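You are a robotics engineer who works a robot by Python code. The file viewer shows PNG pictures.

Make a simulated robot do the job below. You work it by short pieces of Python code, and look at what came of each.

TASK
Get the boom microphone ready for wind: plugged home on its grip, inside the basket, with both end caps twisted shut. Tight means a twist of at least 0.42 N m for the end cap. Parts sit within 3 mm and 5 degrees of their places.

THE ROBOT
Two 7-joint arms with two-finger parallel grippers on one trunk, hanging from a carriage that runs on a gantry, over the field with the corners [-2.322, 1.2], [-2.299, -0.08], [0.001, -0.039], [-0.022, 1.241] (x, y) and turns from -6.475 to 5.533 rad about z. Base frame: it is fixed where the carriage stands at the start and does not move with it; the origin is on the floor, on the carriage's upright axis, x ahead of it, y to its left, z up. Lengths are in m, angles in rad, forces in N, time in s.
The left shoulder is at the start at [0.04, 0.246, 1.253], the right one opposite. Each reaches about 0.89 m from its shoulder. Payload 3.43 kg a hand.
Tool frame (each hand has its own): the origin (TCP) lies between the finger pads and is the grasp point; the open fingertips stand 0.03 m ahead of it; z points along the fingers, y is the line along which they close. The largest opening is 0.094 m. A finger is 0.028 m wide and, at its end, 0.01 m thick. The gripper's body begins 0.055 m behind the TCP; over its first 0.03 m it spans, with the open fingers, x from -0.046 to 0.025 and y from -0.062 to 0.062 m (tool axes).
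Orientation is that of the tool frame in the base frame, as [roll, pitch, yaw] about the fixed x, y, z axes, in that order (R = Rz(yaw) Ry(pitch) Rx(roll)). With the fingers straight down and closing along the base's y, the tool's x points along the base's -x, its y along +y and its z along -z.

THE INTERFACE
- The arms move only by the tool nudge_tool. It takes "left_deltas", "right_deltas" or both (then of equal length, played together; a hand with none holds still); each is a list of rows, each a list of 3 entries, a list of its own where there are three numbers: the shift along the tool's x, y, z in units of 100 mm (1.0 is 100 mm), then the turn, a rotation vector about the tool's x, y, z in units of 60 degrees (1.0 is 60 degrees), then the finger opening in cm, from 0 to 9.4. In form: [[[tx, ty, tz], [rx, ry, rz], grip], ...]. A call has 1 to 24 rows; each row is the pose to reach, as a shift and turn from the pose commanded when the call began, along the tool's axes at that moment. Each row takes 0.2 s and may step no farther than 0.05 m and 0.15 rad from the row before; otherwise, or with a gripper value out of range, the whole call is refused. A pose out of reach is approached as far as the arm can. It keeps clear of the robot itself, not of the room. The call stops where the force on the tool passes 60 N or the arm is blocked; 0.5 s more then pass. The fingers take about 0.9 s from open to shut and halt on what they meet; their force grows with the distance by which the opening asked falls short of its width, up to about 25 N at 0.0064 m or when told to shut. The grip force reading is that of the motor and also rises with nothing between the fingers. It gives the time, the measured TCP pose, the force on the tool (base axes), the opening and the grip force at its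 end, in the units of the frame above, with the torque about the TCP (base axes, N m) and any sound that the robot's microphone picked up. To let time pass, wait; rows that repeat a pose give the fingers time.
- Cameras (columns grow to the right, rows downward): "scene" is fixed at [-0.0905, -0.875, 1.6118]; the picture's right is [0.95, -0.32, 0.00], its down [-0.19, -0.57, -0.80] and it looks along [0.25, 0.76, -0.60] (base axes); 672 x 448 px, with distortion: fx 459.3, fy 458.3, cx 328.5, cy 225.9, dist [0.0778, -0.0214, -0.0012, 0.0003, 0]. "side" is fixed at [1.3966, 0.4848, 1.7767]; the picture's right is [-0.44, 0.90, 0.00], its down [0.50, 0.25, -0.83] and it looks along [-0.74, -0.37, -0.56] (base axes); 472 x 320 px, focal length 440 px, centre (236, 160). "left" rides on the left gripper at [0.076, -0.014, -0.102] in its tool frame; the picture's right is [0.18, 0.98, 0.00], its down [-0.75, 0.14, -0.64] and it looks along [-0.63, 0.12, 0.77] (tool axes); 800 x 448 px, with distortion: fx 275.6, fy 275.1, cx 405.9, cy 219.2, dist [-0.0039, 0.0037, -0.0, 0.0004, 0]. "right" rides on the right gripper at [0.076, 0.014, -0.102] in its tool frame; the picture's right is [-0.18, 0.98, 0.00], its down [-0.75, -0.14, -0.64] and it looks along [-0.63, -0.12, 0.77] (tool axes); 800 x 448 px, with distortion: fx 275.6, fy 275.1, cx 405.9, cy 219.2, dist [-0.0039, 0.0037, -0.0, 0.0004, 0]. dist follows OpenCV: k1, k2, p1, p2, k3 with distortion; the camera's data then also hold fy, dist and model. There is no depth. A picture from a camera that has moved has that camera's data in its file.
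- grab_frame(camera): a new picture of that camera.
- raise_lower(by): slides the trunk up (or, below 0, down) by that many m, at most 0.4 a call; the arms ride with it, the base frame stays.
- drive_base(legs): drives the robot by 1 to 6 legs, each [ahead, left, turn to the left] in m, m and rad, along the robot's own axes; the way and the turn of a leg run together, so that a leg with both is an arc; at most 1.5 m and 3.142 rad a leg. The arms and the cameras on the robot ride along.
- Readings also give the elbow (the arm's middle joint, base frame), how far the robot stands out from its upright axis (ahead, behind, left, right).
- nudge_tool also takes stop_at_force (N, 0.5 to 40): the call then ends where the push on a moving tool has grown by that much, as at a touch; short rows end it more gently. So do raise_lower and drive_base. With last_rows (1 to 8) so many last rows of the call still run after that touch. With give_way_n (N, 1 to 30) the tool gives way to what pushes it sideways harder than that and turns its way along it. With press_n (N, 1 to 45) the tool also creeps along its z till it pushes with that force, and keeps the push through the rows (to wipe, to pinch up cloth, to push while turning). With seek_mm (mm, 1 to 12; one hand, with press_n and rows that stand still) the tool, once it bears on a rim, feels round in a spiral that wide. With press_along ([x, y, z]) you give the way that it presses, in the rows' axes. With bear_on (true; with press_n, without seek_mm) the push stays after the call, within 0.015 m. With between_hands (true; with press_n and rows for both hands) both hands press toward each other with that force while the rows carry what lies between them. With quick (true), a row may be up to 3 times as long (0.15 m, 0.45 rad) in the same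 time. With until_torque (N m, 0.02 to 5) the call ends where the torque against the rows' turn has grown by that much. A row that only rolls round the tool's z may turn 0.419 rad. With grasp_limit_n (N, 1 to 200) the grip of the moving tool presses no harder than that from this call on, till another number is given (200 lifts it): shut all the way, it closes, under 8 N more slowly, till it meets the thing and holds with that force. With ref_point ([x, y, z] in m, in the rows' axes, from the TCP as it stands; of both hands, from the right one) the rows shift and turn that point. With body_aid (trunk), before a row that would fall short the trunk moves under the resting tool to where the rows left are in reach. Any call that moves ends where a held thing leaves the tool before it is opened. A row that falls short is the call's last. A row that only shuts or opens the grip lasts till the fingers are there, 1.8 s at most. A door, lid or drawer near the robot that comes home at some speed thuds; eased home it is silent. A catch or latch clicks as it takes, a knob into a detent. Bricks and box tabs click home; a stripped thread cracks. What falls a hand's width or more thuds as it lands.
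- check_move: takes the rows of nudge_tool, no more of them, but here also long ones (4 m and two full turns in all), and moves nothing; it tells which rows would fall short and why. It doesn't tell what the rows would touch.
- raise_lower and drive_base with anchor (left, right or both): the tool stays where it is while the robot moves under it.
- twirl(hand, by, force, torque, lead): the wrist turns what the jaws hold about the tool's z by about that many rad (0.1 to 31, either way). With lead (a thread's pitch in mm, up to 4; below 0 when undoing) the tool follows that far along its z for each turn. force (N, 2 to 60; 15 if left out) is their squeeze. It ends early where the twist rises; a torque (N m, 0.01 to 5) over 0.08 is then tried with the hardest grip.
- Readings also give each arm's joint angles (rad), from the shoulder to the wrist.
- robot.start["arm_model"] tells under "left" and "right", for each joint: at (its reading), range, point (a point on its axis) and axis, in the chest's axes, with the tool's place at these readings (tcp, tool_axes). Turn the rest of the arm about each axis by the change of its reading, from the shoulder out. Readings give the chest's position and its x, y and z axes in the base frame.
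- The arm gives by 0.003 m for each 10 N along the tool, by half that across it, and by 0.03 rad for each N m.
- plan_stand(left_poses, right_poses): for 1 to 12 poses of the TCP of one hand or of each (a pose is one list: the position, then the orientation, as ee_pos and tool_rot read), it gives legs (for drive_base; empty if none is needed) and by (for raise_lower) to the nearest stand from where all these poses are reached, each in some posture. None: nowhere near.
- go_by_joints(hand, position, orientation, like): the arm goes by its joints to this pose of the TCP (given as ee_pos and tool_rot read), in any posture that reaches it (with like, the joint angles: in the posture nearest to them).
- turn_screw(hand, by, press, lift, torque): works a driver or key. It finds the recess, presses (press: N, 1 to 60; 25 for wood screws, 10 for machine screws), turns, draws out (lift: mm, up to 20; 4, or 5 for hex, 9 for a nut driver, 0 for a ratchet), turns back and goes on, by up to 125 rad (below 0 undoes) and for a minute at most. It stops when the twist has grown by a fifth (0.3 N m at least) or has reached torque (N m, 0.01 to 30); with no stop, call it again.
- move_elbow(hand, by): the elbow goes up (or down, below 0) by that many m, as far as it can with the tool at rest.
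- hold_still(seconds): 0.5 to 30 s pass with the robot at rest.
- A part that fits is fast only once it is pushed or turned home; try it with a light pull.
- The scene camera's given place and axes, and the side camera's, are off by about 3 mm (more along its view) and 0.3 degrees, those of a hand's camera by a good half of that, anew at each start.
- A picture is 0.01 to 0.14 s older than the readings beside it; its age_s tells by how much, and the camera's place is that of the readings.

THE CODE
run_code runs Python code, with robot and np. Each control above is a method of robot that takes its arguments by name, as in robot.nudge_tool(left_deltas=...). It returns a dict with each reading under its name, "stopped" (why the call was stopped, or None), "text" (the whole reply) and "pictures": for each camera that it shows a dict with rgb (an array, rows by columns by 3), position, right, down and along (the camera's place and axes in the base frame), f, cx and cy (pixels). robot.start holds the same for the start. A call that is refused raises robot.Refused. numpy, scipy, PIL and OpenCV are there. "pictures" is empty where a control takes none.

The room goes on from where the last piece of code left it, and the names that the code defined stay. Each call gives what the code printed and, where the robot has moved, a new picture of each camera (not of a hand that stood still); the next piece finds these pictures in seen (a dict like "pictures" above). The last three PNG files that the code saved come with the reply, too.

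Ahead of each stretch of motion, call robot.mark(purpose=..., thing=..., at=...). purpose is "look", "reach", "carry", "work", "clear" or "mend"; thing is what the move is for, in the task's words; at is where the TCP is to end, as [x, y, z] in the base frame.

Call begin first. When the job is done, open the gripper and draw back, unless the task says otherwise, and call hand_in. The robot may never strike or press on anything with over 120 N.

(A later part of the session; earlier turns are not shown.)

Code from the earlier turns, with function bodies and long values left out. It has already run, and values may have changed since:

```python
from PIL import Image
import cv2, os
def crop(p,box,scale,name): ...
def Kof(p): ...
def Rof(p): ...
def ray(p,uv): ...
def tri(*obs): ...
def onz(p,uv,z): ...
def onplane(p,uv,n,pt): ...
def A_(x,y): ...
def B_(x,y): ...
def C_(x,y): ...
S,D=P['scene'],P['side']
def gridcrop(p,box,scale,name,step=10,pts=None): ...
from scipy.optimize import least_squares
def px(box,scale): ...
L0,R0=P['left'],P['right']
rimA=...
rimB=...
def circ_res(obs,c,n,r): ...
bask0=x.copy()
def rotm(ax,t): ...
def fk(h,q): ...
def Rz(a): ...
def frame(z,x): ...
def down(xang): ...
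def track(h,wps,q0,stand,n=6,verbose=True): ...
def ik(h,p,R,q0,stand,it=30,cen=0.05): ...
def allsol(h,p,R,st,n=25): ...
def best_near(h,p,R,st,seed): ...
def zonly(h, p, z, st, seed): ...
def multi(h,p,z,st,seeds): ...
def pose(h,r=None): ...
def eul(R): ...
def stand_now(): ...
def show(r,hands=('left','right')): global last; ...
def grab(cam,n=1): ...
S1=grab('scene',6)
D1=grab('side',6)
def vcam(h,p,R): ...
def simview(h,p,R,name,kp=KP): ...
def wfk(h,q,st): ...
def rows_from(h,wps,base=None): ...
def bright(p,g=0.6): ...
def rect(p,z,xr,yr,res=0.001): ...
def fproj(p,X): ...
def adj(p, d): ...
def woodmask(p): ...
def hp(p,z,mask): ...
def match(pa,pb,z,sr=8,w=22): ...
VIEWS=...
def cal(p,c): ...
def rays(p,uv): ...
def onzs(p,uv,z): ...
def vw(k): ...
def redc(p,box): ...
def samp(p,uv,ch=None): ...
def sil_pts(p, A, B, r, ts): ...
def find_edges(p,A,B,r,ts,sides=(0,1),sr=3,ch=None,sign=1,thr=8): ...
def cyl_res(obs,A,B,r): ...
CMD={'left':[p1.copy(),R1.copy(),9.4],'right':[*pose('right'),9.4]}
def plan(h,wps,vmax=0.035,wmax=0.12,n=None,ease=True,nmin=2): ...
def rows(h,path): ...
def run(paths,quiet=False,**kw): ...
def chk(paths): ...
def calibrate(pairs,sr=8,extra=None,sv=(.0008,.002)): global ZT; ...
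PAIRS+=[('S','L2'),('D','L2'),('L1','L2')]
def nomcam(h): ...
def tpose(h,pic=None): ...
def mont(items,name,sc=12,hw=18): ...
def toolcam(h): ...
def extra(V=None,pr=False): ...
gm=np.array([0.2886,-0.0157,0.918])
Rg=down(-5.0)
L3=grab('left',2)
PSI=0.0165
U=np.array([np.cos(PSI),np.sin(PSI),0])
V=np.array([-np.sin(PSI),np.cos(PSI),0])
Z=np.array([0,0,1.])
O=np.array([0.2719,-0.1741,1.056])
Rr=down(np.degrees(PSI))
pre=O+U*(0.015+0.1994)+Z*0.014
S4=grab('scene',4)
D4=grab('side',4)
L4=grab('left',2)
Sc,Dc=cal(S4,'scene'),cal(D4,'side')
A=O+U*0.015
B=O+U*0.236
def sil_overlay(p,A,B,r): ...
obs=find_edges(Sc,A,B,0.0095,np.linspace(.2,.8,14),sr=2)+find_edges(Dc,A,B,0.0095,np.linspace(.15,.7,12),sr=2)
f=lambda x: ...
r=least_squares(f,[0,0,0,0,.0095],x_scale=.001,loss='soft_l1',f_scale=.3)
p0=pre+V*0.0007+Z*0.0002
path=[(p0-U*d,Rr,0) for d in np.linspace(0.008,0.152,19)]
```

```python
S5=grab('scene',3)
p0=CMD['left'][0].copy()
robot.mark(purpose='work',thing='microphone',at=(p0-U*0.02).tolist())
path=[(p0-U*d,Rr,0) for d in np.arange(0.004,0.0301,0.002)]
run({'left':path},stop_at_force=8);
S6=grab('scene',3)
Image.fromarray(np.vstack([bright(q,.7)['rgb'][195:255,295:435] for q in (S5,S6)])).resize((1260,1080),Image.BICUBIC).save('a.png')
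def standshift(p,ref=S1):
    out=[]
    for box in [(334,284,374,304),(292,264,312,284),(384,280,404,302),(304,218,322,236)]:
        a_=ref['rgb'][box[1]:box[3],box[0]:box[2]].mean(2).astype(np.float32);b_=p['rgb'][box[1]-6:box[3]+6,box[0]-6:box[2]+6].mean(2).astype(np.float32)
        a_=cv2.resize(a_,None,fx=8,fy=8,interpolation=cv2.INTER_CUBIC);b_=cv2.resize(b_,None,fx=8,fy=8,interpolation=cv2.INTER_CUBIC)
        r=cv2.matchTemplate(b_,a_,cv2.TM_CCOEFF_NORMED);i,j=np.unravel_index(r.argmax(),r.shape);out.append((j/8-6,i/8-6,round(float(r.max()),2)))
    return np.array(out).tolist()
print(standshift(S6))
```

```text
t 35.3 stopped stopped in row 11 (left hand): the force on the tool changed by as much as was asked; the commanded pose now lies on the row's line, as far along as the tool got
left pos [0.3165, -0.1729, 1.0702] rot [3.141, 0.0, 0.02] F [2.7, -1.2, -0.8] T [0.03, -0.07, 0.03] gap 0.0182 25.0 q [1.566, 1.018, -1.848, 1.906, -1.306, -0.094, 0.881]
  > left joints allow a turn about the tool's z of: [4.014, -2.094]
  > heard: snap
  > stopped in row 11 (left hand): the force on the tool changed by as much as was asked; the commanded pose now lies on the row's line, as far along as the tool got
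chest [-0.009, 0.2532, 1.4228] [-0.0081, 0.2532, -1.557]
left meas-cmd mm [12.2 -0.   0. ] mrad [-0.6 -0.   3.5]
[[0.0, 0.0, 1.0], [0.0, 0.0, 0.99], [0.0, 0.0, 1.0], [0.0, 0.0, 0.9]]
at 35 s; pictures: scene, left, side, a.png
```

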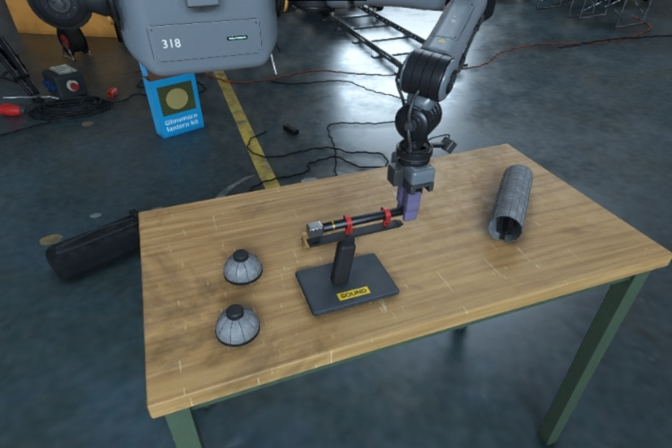

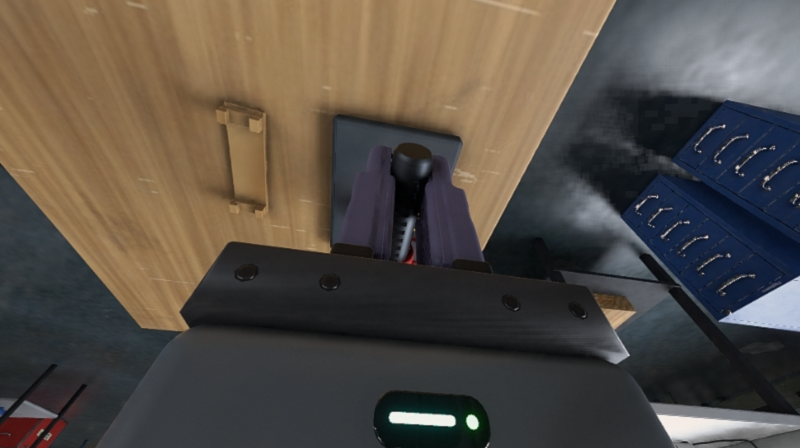

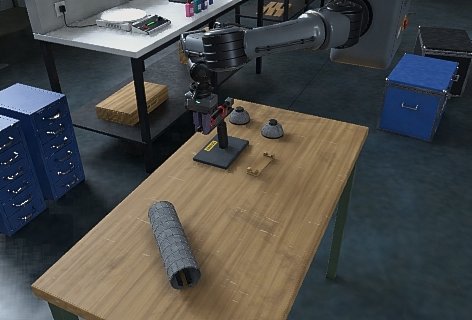

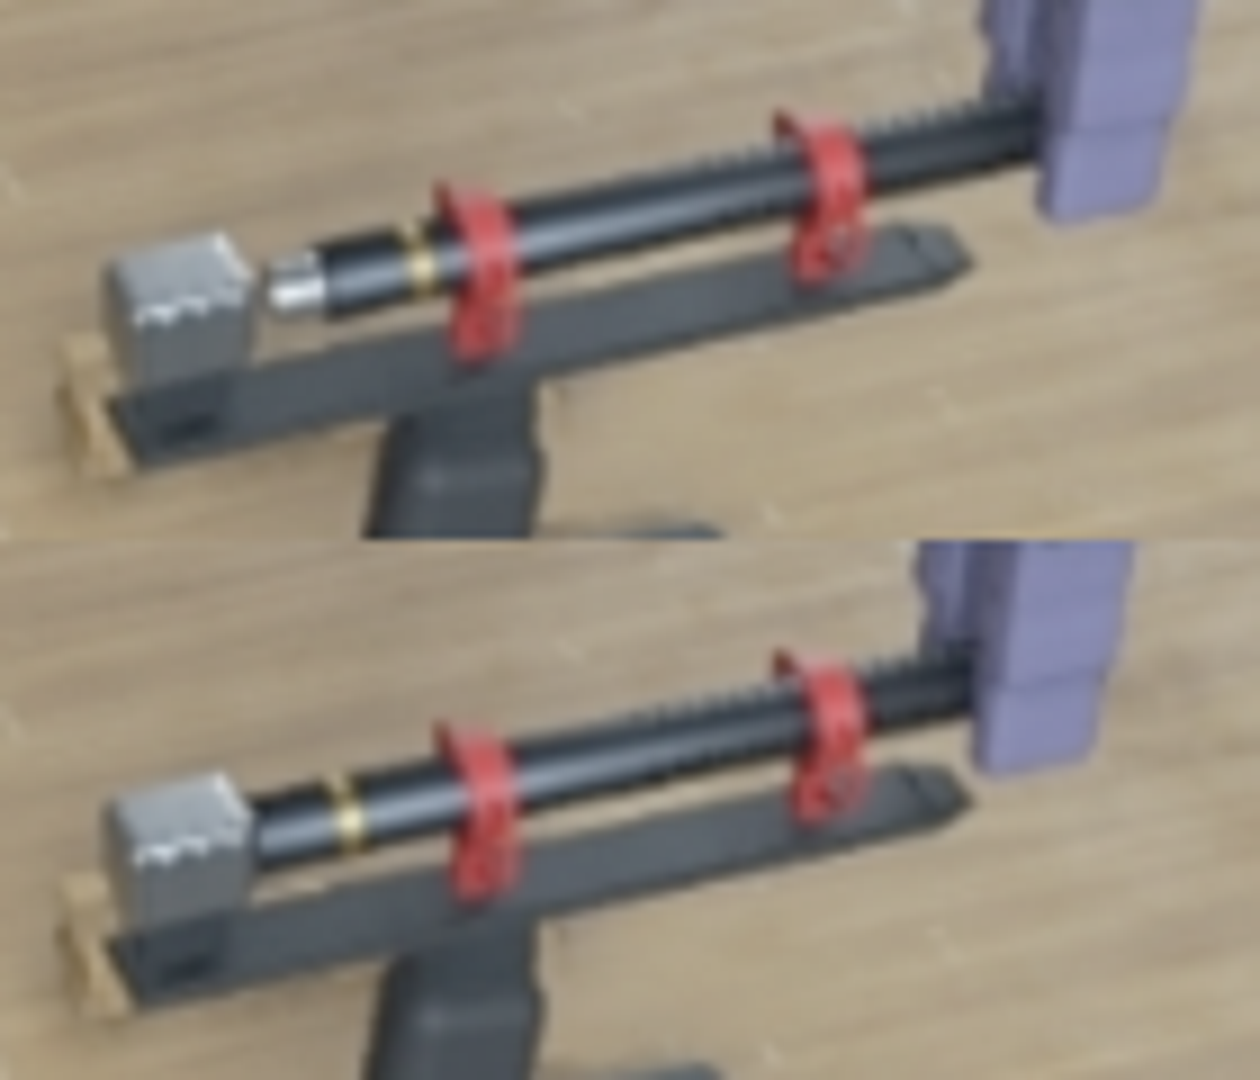

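```python
pt,Rt=tpose('left');print(pt)
d=(p0-pt)@U;print(d)
CMD['left']=[p0-U*(d+0.0003),Rr,0]
robot.mark(purpose='work',thing='microphone',at=(CMD['left'][0]+U*0.001).tolist())
q=CMD['left'][0]+U*0.0010
run({'left':[(q,Rr,0)]*3});print(tpose('left')[0])
```

```text
[ 0.3176 -0.1739  1.0706]
0.016703400205944418
t 35.9 stopped None
left pos [0.3165, -0.1728, 1.0703] rot [3.141, 0.0, 0.02] F [1.2, -3.4, -0.8] T [0.03, -0.15, 0.08] gap 0.0182 24.7 q [1.566, 1.018, -1.847, 1.908, -1.306, -0.094, 0.881]
  > left joints allow a turn about the tool's z of: [4.014, -2.094]
chest [-0.009, 0.253, 1.4228] [-0.0081, 0.2532, -1.557]
left meas-cmd mm [-1.8 -0.2  0.1] mrad [-0.6 -0.   3.5]
[ 0.3176 -0.1738  1.0707]
at 36 s; pictures: scene, side
```

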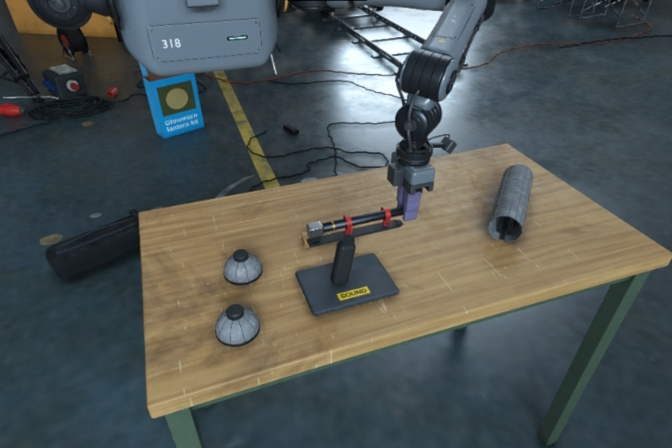

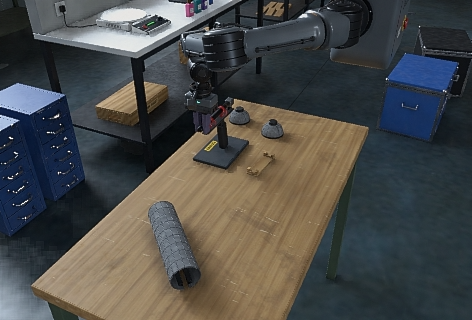

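```python
q=CMD['left'][0]+U*0.0012
run({'left':[(q,Rr,0)]*3});print(tpose('left')[0])
```

```text
t 36.6 stopped None
left pos [0.3165, -0.1728, 1.0702] rot [3.141, 0.0, 0.02] F [-1.1, -2.3, -0.6] T [0.0, -0.13, 0.03] gap 0.0182 25.1 q [1.566, 1.018, -1.847, 1.906, -1.306, -0.094, 0.88]
  > left joints allow a turn about the tool's z of: [4.014, -2.094]
chest [-0.0093, 0.253, 1.4228] [-0.0081, 0.2532, -1.557]
left meas-cmd mm [-3.  -0.2  0. ] mrad [-0.6 -0.   3.5]
[ 0.3176 -0.1738  1.0706]
at 37 s; pictures: scene, side
```

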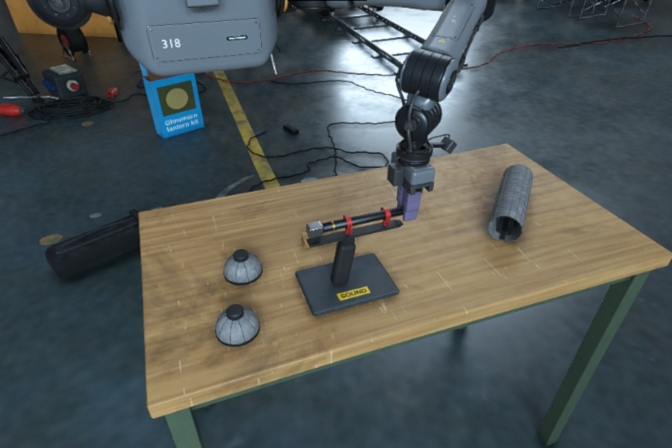

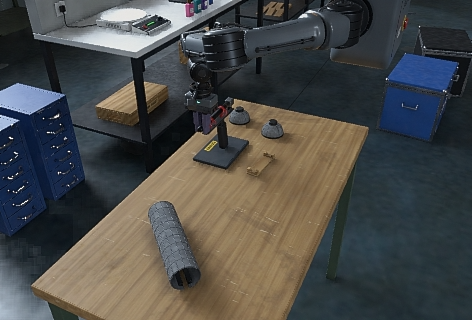

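```python
mp={id(S):vw('S'),id(D):vw('D'),id(L0):vw('L0'),id(R0):vw('R0')}
rA=[(mp[id(p)],uv) for p,uv in rimA];rB=[(mp[id(p)],uv) for p,uv in rimB]
def f(x):
    A=np.array([x[0],x[1],x[4]]);B=np.array([x[2],x[3],x[4]]);n=(B-A)/np.linalg.norm(B-A)
    return np.r_[circ_res(rA,A,n,x[5]),circ_res(rB,B,n,x[5])]
r=least_squares(f,bask0,x_scale=0.001);x=r.x;print(x,np.round(r.fun,1))
bA=np.array([x[0],x[1],x[4]]);bB=np.array([x[2],x[3],x[4]]);ub=(bB-bA)/np.linalg.norm(bB-bA);yb=np.degrees(np.arctan2(ub[1],ub[0]));print(np.linalg.norm(bB-bA),yb,x[4]-x[5])
vb=np.cross(Z,ub)
Rl=rotm(vb,np.radians(-22))@down(yb+180);pl=bA-ub*0.025+Z*0.10;print(Rl)
simview('left',pl,Rl,'a.png',{'top':bA+Z*.039,'bot':bA-Z*.039,'l':bA+vb*.039,'r':bA-vb*.039,'in':bA+ub*.03-Z*.03})
c0=CMD['left'][0]
path=plan('left',[(c0+U*0.012+Z*0.035,Rr,5.5),((0.44,-0.19,1.11),down(-60),8.5),(pl,Rl,9.4)],vmax=0.04,wmax=0.14)
print(len(path));chk({'left':path})
```

```text
[ 0.6048 -0.154   0.7867  0.0438  0.9205  0.0393] [0.2 0.3 0.4 0.4 0.  0.6 1.  0.7 0.6 0.3 0.1 0.3 0.5 0.5 0.2 0.5 0.4 0.  0.1 0.6 0.3 0.3 0.5 0.5 0.  0.5 0.7 0.  0.5 0.2 0.2 0.2 0.1 0.  0.4 0.5 0.1 0.6 0.1
 0.2 0.6 0.1 0.  0.4 0.7 0.4]
0.268712018138715 47.398499667881886 0.8811781161381721
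[[-0.6276 -0.7361  0.2536]
 [-0.6825  0.6769  0.2757]
 [-0.3746  0.     -0.9272]]
19
every row is in reach
at 37 s; pictures: scene, side, a.png
```

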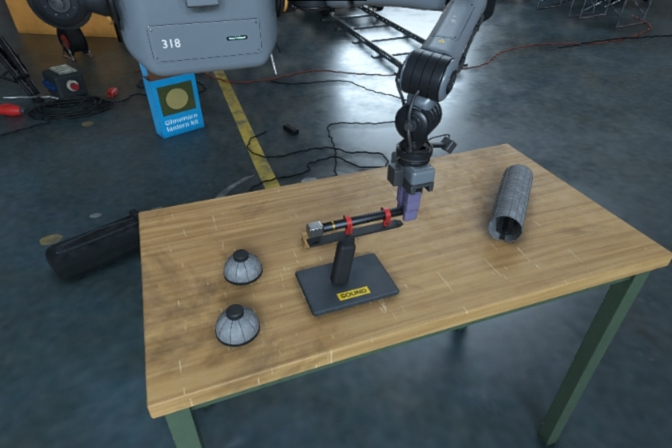

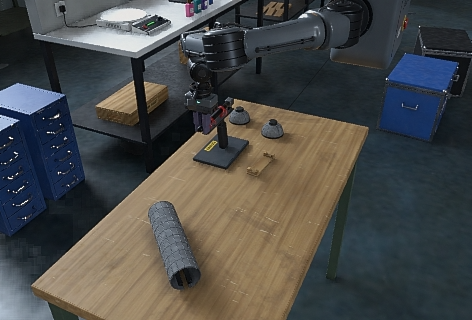

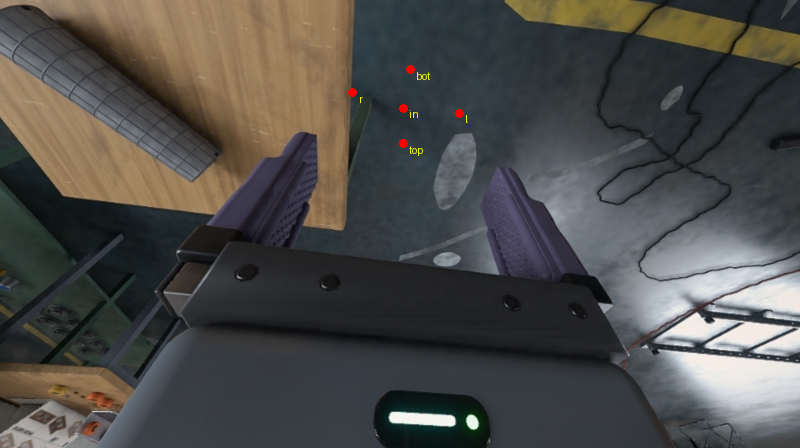

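```python
Rl=rotm(vb,np.radians(-20))@down(yb+180);pl=bA-ub*0.055+Z*0.074
robot.mark(purpose='clear',thing='microphone',at=(c0+U*0.012+Z*0.035).tolist())
run({'left':[(c0,Rr,4.0)]})
path=plan('left',[(c0+U*0.022+Z*0.022,Rr,6.0),((0.43,-0.19,1.085),down(-55),8.8),(pl,Rl,9.4)],vmax=0.04,wmax=0.14)
print(len(path));chk({'left':path})
robot.mark(purpose='reach',thing='basket',at=pl.tolist())
run({'left':path})
L5=grab('left',5);S7=grab('scene',3);D7=grab('side',3)
gridcrop(bright(L5,.5),(335,65,475,195),9,'a.png')
gridcrop(bright(S7,.7),(295,195,435,255),9,'b.png')
```

```text
t 37.4 stopped None
left pos [0.3177, -0.1722, 1.0694] rot [3.141, 0.0, 0.02] F [0.1, -0.9, 0.3] T [-0.01, 0.01, 0.0] gap 0.0399 0.0 q [1.566, 1.021, -1.847, 1.909, -1.306, -0.094, 0.881]
  > left joints allow a turn about the tool's z of: [4.014, -2.094]
chest [-0.0092, 0.2533, 1.4228] [-0.0081, 0.2532, -1.557]
left meas-cmd mm [-1.8  0.4 -0.8] mrad [-0.6 -0.   3.5]
19
every row is in reach
t 41.8 stopped None
left pos [0.5657, -0.1947, 0.9938] rot [-3.141, 0.347, -2.318] F [-0.1, 0.6, 0.1] T [0.01, -0.01, 0.0] gap 0.093 0.1 q [1.531, 0.845, -2.264, 1.038, -1.225, 0.155, -2.094]
  > left joints allow a turn about the tool's z of: [1.047, -5.236]
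chest [-0.0091, 0.254, 1.4289] [-0.0081, 0.2532, -1.557]
left meas-cmd mm [-1.8 -0.2 -0.7] mrad [-1.9  1.  -3.9]
at 42 s; pictures: scene, left, side, a.png, b.png
```

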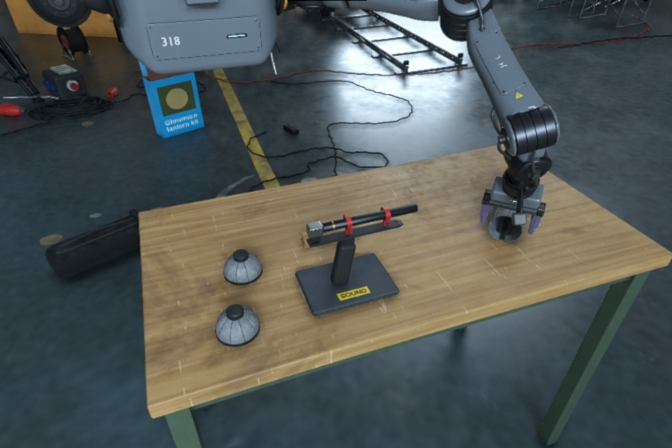

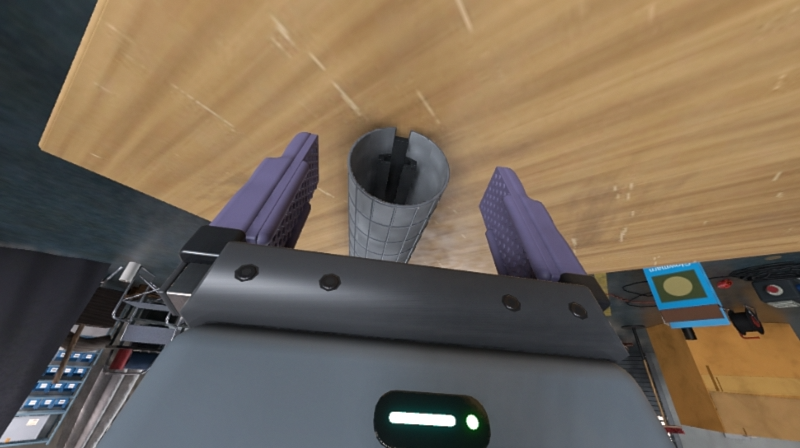

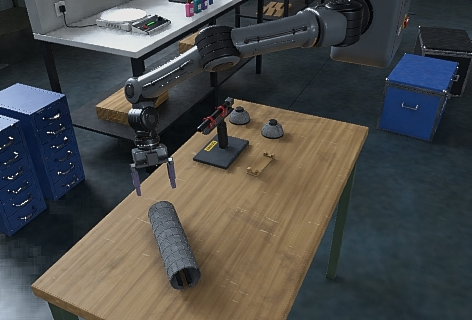

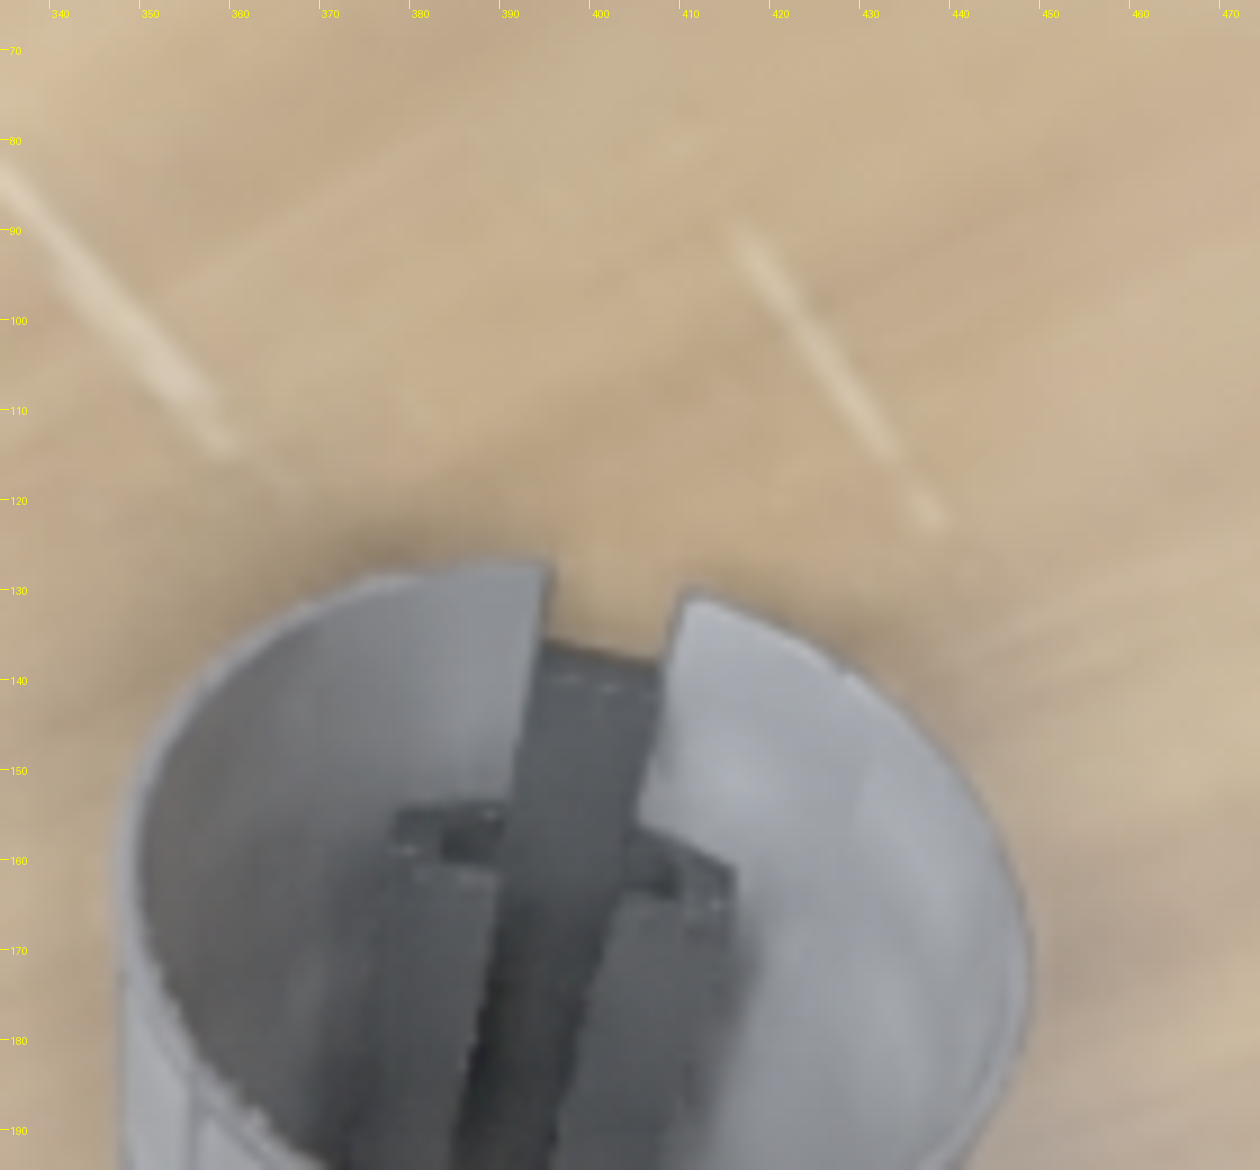

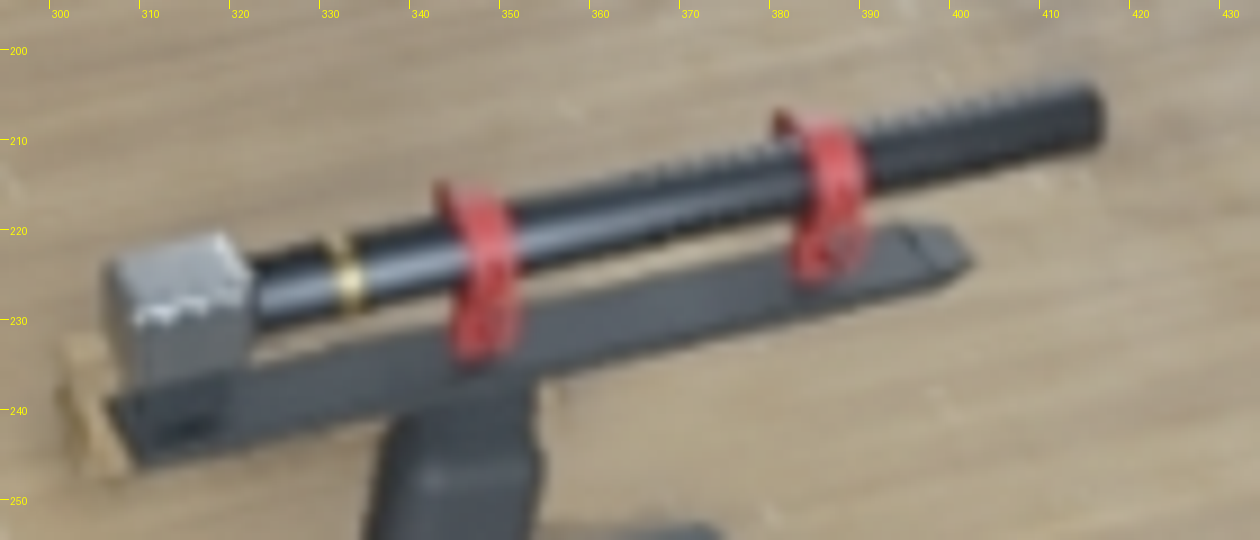

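```python
VIEWS['L5']=(L5,'left');PAIRS+=[('S','L5'),('D','L5'),('L0','L5'),('R0','L5')]
calibrate(PAIRS,4,extra=extra,sv=(.0006,.0012))
L5c=vw('L5')
gridcrop(bright(L5,.45),(370,120,425,185),18,'a.png',5)
gridcrop(bright(L5,.6),(335,115,465,270),7,'b.png')
gridcrop(bright(D1,.45),(160,255,210,295),22,'c.png',5)
```

```text
{('S', 'D'): 212, ('S', 'L0'): 32, ('S', 'R0'): 96, ('S', 'L1'): 52, ('S', 'R1'): 13, ('D', 'L0'): 50, ('D', 'R0'): 86, ('D', 'L1'): 45, ('L1', 'R1'): 6, ('L0', 'R0'): 27, ('S', 'L2'): 25, ('D', 'L2'): 21, ('L1', 'L2'): 3, ('S', 'L5'): 53, ('D', 'L5'): 60, ('L0', 'L5'): 7, ('R0', 'L5'): 34}
ZT 0.8808038168167711 +- 0.0007679316881707456 rms 0.5491792727152465
scene [ 0.5 -1.4  3.1 -5.3  0.9  4.6]
side [-1.8  1.5  1.1 -3.8  1.3 -0.8]
left [ 0.6  0.3 -0.8 -1.9 -1.8 -1.3]
right [-0.3 -1.   2.8 -3.1 -0.  -1. ]
L0 [ 0.9  0.3 -0.4  0.1 -0.   0.5]
R0 [ 0.3  0.2 -0.1 -1.1 -1.1 -0.8]
L1 [ 0.8  0.  -0.4 -0.5 -0.6  0.2]
R1 [ 0.6  0.1 -0.1  0.1  0.9  0.9]
L2 [ 0.6  0.2  0.9  0.1  1.2 -0.6]
L5 [ 0.6 -0.3  0.1 -0.4 -0.1 -0.5]
at 42 s; pictures: a.png, b.png, c.png
```

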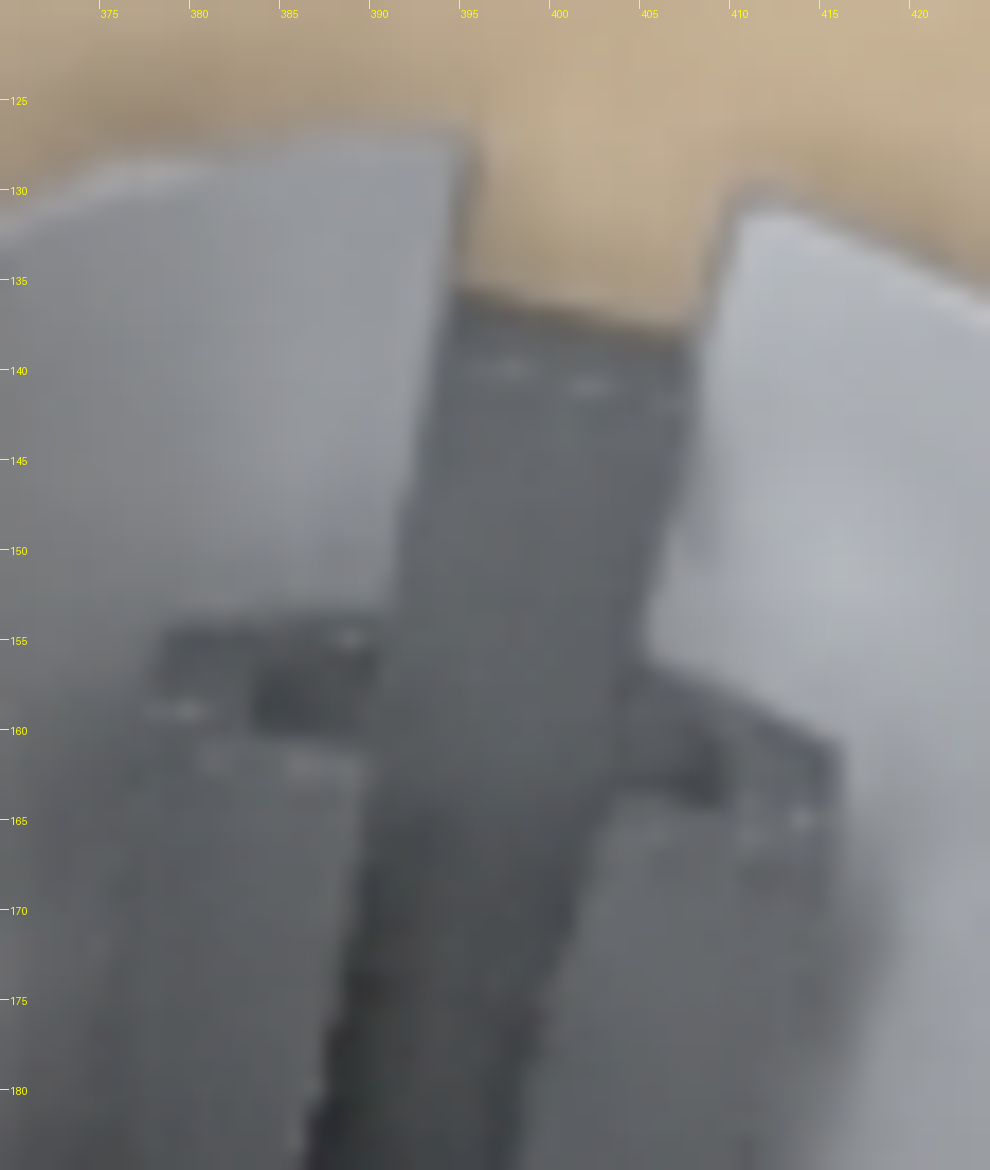

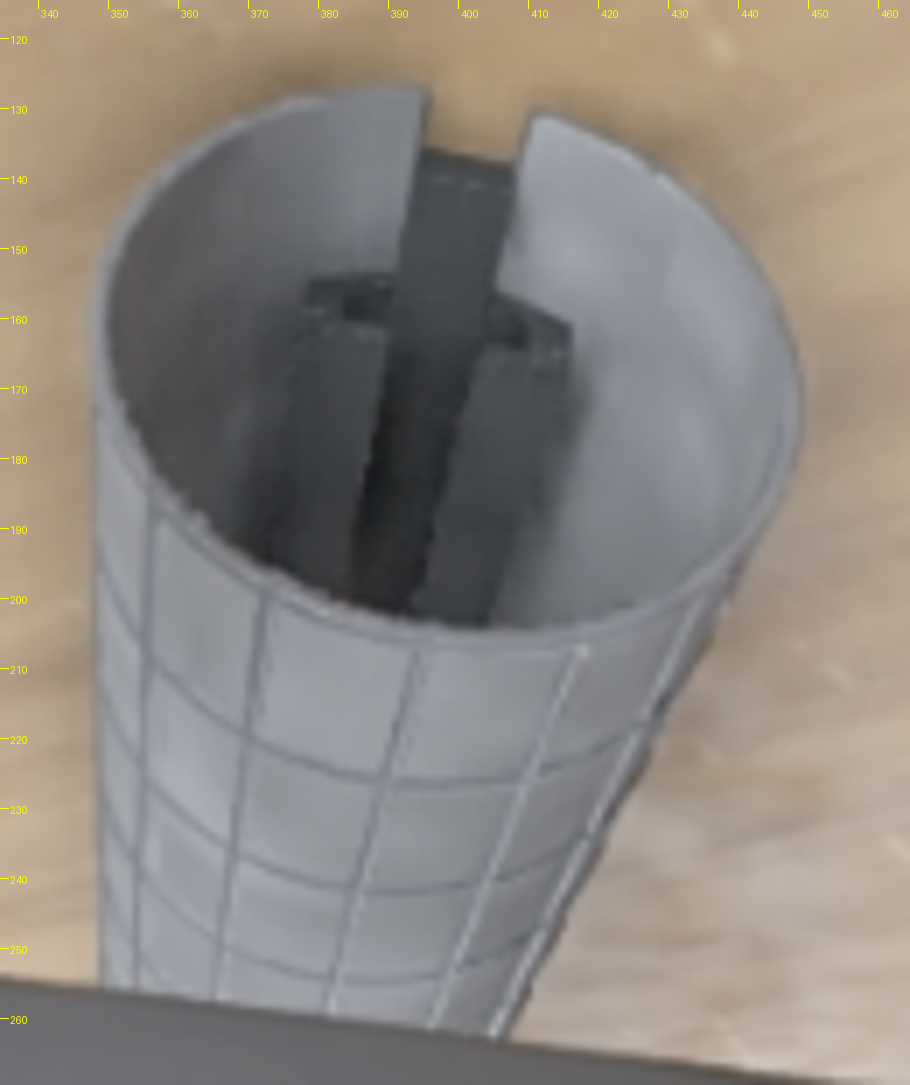

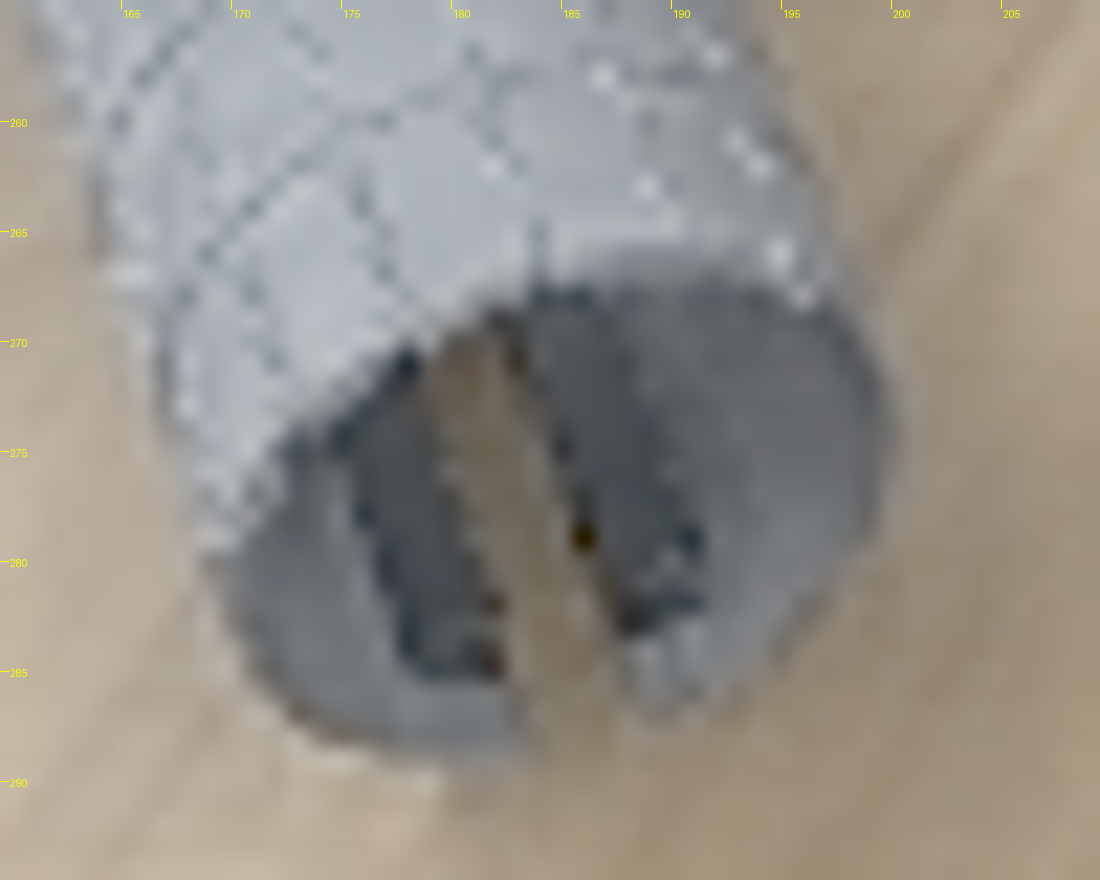

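```python
g=px((335,115),7);h_=px((370,120),18);k_=px((160,255),22)
outer=[(L5c,g(*q)) for q in [(88,320),(105,240),(150,178),(220,128),(300,95),(400,86),(560,108),(660,168),(740,250),(790,330),(806,410)]]
inner=[(L5c,g(*q)) for q in [(105,320),(120,410),(170,490),(260,565),(370,612),(480,630),(590,618),(690,575),(765,495)]]
mp={id(S):vw('S'),id(D):vw('D'),id(L0):vw('L0'),id(R0):vw('R0')}
rA=[(mp[id(p)],uv) for p,uv in rimA];rB=[(mp[id(p)],uv) for p,uv in rimB]
sil=[(L5c,g(*q)) for q in [(89,450),(92,650),(97,850),(100,980),(745,590),(660,745),(590,875),(510,1030)]]
def f(x):
    A=np.array([x[0],x[1],x[4]]);B=np.array([x[2],x[3],x[4]]);n=(B-A)/np.linalg.norm(B-A)
    return np.r_[circ_res(rA,A,n,x[5])*.6,circ_res(rB,B,n,x[5])*.6,circ_res(outer,A,n,x[5]),circ_res(inner,A,n,x[6]),cyl_res(sil,A,B,x[5])]
r=least_squares(f,np.r_[x[:6],0.0375],x_scale=0.001);x=r.x;print(x,np.round(r.fun[-28:],1))
bA=np.array([x[0],x[1],x[4]]);bB=np.array([x[2],x[3],x[4]]);ub=(bB-bA)/np.linalg.norm(bB-bA);vb=np.cross(Z,ub);yb=np.degrees(np.arctan2(ub[1],ub[0]));BL=np.linalg.norm(bB-bA);print(BL,yb,x[4]-x[5])
Mb=np.array([ub,vb,Z])
def loc(X): return np.round(Mb@(X-bA)*1000,1)
def oncyl(p,uv,rr,far=True):
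    o,v=ray(p,uv);o2=(Mb@(o-bA))[1:];v2=(Mb@v)[1:];a_=v2@v2;b_=o2@v2;c_=o2@o2-rr*rr
    t=(-b_+(1 if far else -1)*np.sqrt(b_*b_-a_*c_))/a_;return o+v*t
print('slot corners',loc(onplane(L5c,h_(465,135),ub,bA)),loc(onplane(L5c,h_(732,190),ub,bA)))
for q in [(165,628),(385,610),(650,660),(843,745),(445,290),(700,345)]: print('on shell',q,loc(oncyl(L5c,h_(*q),x[6])))
s0=np.mean([loc(oncyl(L5c,h_(*q),x[6]))[0] for q in [(165,628),(385,610),(650,660),(843,745)]])/1000
for q in [(252,735),(255,665),(365,748),(615,790),(722,808),(725,740),(185,712),(800,818),(350,640)]: print('section',q,loc(onplane(L5c,h_(*q),ub,bA+ub*s0)))
for q in [(500,365),(590,387),(450,285),(690,335)]: print('strip',loc(onplane(L5c,h_(*q),ub,bA+ub*0.0105)))
for q in [(420,655),(385,778),(356,888),(265,595),(580,652),(528,778)]: print('rib',loc(oncyl(L5c,g(*q),x[5],False)))
Dc=vw('D')
for q in [(420,680),(500,682),(625,638),(700,605),(530,750),(620,715)]: print('B end',loc(oncyl(Dc,k_(*q),x[6])))
```

```text
[ 0.6052 -0.1539  0.7875  0.0433  0.9202  0.0399  0.0379] [ 0.   0.3  0.   0.3  0.2  0.2  0.8  0.3  1.   0.1  0.4  0.2  0.3  0.   0.2  0.3  0.2  0.2  0.   0.3  0.1  0.1 -0.  -0.1  1.2  0.3 -0.3 -0.5]
0.2686504064357394 47.23998600619536 0.8802971940246657
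slot corners [ -0.   -6.7 -39. ] [  0.    6.1 -38.6]
on shell (165, 628) [ 30.5 -17.5 -33.7]
on shell (385, 610) [ 30.5  -6.5 -37.4]
on shell (650, 660) [ 30.6   7.6 -37.2]
on shell (843, 745) [ 30.4  18.  -33.4]
on shell (445, 290) [  8.1  -6.4 -37.4]
on shell (700, 345) [  8.8   6.2 -37.4]
section (252, 735) [ 30.5 -12.4 -27.5]
section (255, 665) [ 30.5 -12.7 -32.2]
section (365, 748) [ 30.5  -6.6 -27.9]
section (615, 790) [ 30.5   6.4 -27.9]
section (722, 808) [ 30.5  12.  -27.9]
section (725, 740) [ 30.5  11.8 -32.5]
section (185, 712) [ 30.5 -15.9 -28.3]
section (800, 818) [ 30.5  16.  -28.1]
section (350, 640) [ 30.5  -8.1 -35. ]
strip [ 10.5  -3.2 -35.6]
strip [ 10.5   1.3 -35.1]
strip [ 10.5  -6.1 -40.3]
strip [ 10.5   5.9 -39.8]
rib [ 2.4 -0.2 39.9]
rib [29.2 -0.5 39.9]
rib [59.1 -0.6 39.9]
rib [  1.1 -16.5  36.3]
rib [ 2.7 16.3 36.4]
rib [30.6 16.  36.5]
B end [256.7 -16.7 -34.1]
B end [257.7  -7.6 -37.2]
B end [256.6   7.6 -37.2]
B end [257.6  16.6 -34.1]
B end [268.3  -7.  -37.3]
B end [266.8   4.1 -37.7]
at 42 s; pictures: none, as the robot has not moved
```

```python
p5,R5=tpose('left',L5);print('true-cmd',(p5-CMD['left'][0])*1000)
bC=(bA+bB)/2;Rb=down(yb+180);gb=bC+Z*0.005
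off=np.array([0.0009,0.0,0.0003])
path=plan('left',[(bC-ub*0.045+Z*0.062+off,rotm(vb,np.radians(-5))@Rb,9.4),(gb+off,Rb,9.4)],vmax=0.028)
print(len(path));chk({'left':path})
robot.mark(purpose='reach',thing='basket',at=gb.tolist())
run({'left':path})
L6=grab('left',3)
L6c=cal(L6,'left')
gridcrop(bright(L6c,.7),(200,0,620,300),3,'a.png',20,pts=fproj(L6c,[bA+ub*s+Z*.0399 for s in np.arange(.06,.2,.01)]))
```

```text
true-cmd [ 0.3925 -0.8754  0.0159]
9
every row is in reach
t 44.1 stopped None
left pos [0.6952, -0.0536, 0.9251] rot [3.141, -0.001, -2.318] F [0.0, 0.0, 0.3] T [-0.03, -0.02, 0.03] gap 0.093 0.1 q [1.227, 1.326, -2.086, 1.068, -0.757, 0.293, -2.44]
  > left joints allow a turn about the tool's z of: [0.698, -5.76]
chest [-0.0091, 0.254, 1.4293] [-0.0081, 0.2532, -1.557]
left meas-cmd mm [-2.1  1.7 -0.4] mrad [-0.3  1.1 -0.9]
at 44 s; pictures: scene, left, side, a.png
```

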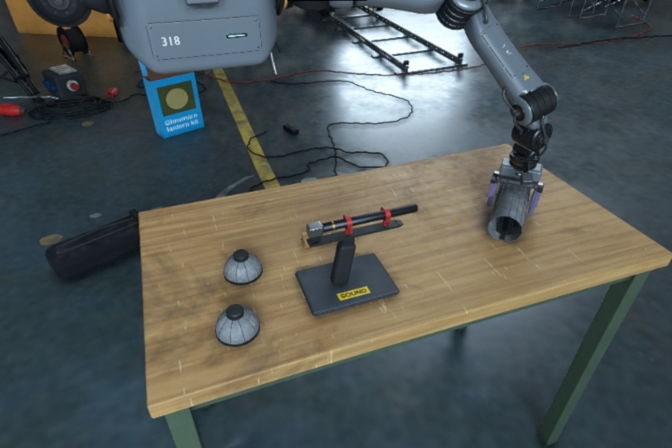

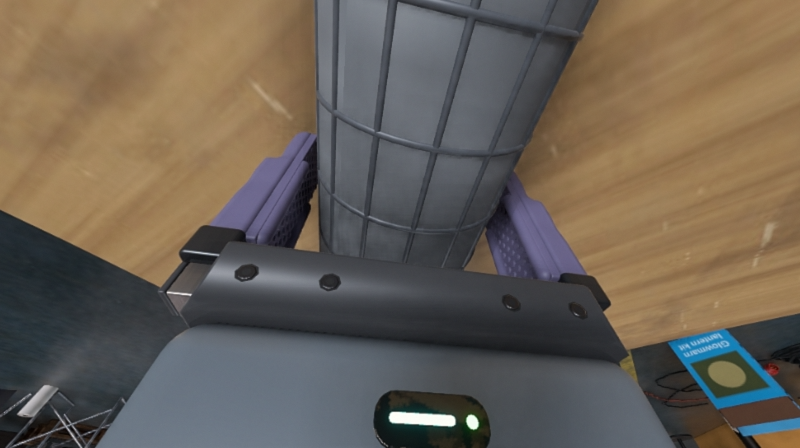

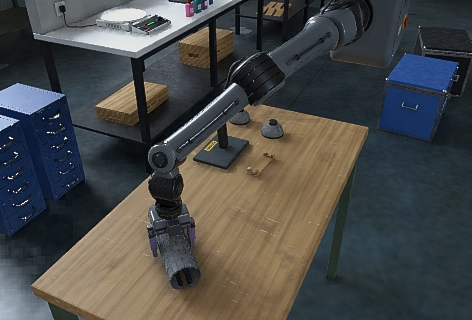

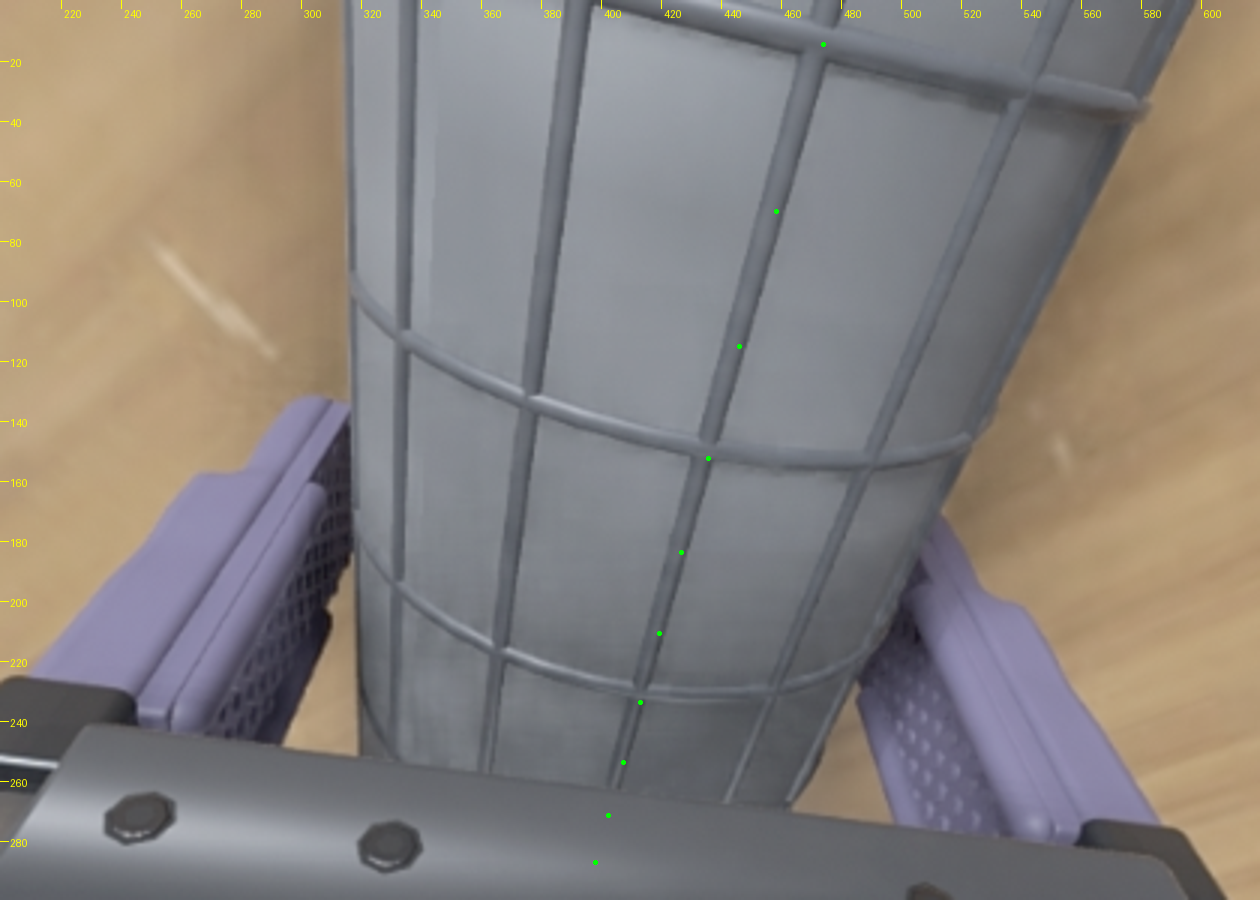

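```python
def intool(h,pic):
    c=toolcam(h);c['rgb']=pic['rgb'];return c
def basket_in_hand(pic,y0=0,z0=0.005):
    T=intool('left',pic);A=np.array([0.075,y0,z0]);B=np.array([-0.005,y0,z0])
    sat=lambda im:(im[...,0]-im[...,2])/(im.sum(2)+30)*600
    obs=find_edges(T,A,B,0.0399,np.linspace(0.05,0.5,14),sr=8,ch=sat,thr=4)
    # top rib: dark line
    rib=[]
    for xx in np.r_[np.linspace(0.07,0.05,6),np.linspace(0.04,0.02,6)]:
        ys=np.arange(-.004,.004,.00005);uv=fproj(T,np.c_[np.full(len(ys),xx),ys+y0,np.full(len(ys),z0-0.0402)])
        pr=samp(T,uv);pr=pr-np.linspace(pr[:10].mean(),pr[-10:].mean(),len(pr));w=np.clip(-pr+pr.min()*.35,0,None);rib.append((xx,(w*ys).sum()/w.sum()+y0))
    rib=np.array(rib);k=np.polyfit(rib[:,0],rib[:,1],1)
    f=lambda x:cyl_res(obs,np.array([0.075,x[0]+0.075*k[0],x[1]+0.075*x[2]]),np.array([0,x[0],x[1]]),0.0399)
    r=least_squares(f,[0,z0,0],x_scale=.001,loss='soft_l1',f_scale=.3)
    print('n',len(obs),'axis y,z at TCP mm',r.x[:2]*1000,'pitch mrad',r.x[2]*1000,'yaw mrad',k[0]*1000,'rib y mm',k[1]*1000,'res',np.abs(r.fun).mean())
basket_in_hand(L6)
p6,R6=tpose('left',L6);print(R6.T@(bC-p6)*1000)
```

```text
n 28 axis y,z at TCP mm [-0.3905  5.841 ] pitch mrad 8.231365142790862 yaw mrad -1.4357557592628263 rib y mm -0.019031969150188458 res 0.23923028081614803
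[0.4591 0.0181 4.3457]
at 44 s; pictures: none, as the robot has not moved
```

```python
g0=CMD['left'][0].copy()
robot.mark(purpose='reach',thing='basket',at=g0.tolist())
r=run({'left':[(g0,Rb,0.0)]},grasp_limit_n=20)
L7=grab('left',2);basket_in_hand(L7)
if r['left_finger_gap']>0.074:
    preb=O+U*(0.353+BL/2-O[0])+Z*0.0055+np.array([0.0,0.0,0])
    path=plan('left',[(g0+Z*0.04+[-0.004,0,0],down(yb+186),0),((0.60,-0.115,1.04),down(310),0),(preb+U*0.022+V*0.006,down(354),0),(preb,Rr,0)],vmax=0.03,wmax=0.125)
    print(len(path));chk({'left':path})
    robot.mark(purpose='carry',thing='basket',at=preb.tolist())
    run({'left':path})
    L8=grab('left',2);basket_in_hand(L8)
```

```text
t 45.2 stopped None
left pos [0.6953, -0.0537, 0.9252] rot [3.141, -0.001, -2.318] F [0.8, -0.2, -0.1] T [-0.01, -0.01, 0.0] gap 0.0818 19.0 q [1.227, 1.325, -2.086, 1.068, -0.759, 0.293, -2.44]
  > left joints allow a turn about the tool's z of: [0.698, -5.76]
chest [-0.0092, 0.2539, 1.4293] [-0.0081, 0.2532, -1.557]
left meas-cmd mm [-2.   1.6 -0.3] mrad [-0.3  1.1 -0.9]
n 28 axis y,z at TCP mm [-0.0535  7.1383] pitch mrad -12.261243627424927 yaw mrad 0.5743102113783528 rib y mm 0.29121872664355514 res 0.1901174283178495
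21
every row is in reach
t 47.1 stopped stopped in row 8 (left hand): the held thing left the tool; the commanded pose is now the measured one
left pos [0.6697, -0.0687, 1.0039] rot [-3.141, -0.003, -1.728] F [0.3, -0.9, 0.6] T [0.0, 0.0, -0.04] gap 0.0419 0.0 q [1.375, 1.48, -1.906, 1.3, -1.049, 0.117, -1.887]
  > left joints allow a turn about the tool's z of: [1.047, -4.887]
  > stopped in row 8 (left hand): the held thing left the tool; the commanded pose is now the measured one
chest [-0.0092, 0.2538, 1.4293] [-0.0081, 0.2532, -1.557]
left meas-cmd mm [182.4 101.8 -57.6] mrad [   -2.1    -2.8 -1744.5]
n 3 axis y,z at TCP mm [ 18.8661 -33.5074] pitch mrad -710.1587734271529 yaw mrad 65.36875944080097 rib y mm -2.9990131945493776 res 6.935230297831847e-10
at 48 s; pictures: scene, left, side
```

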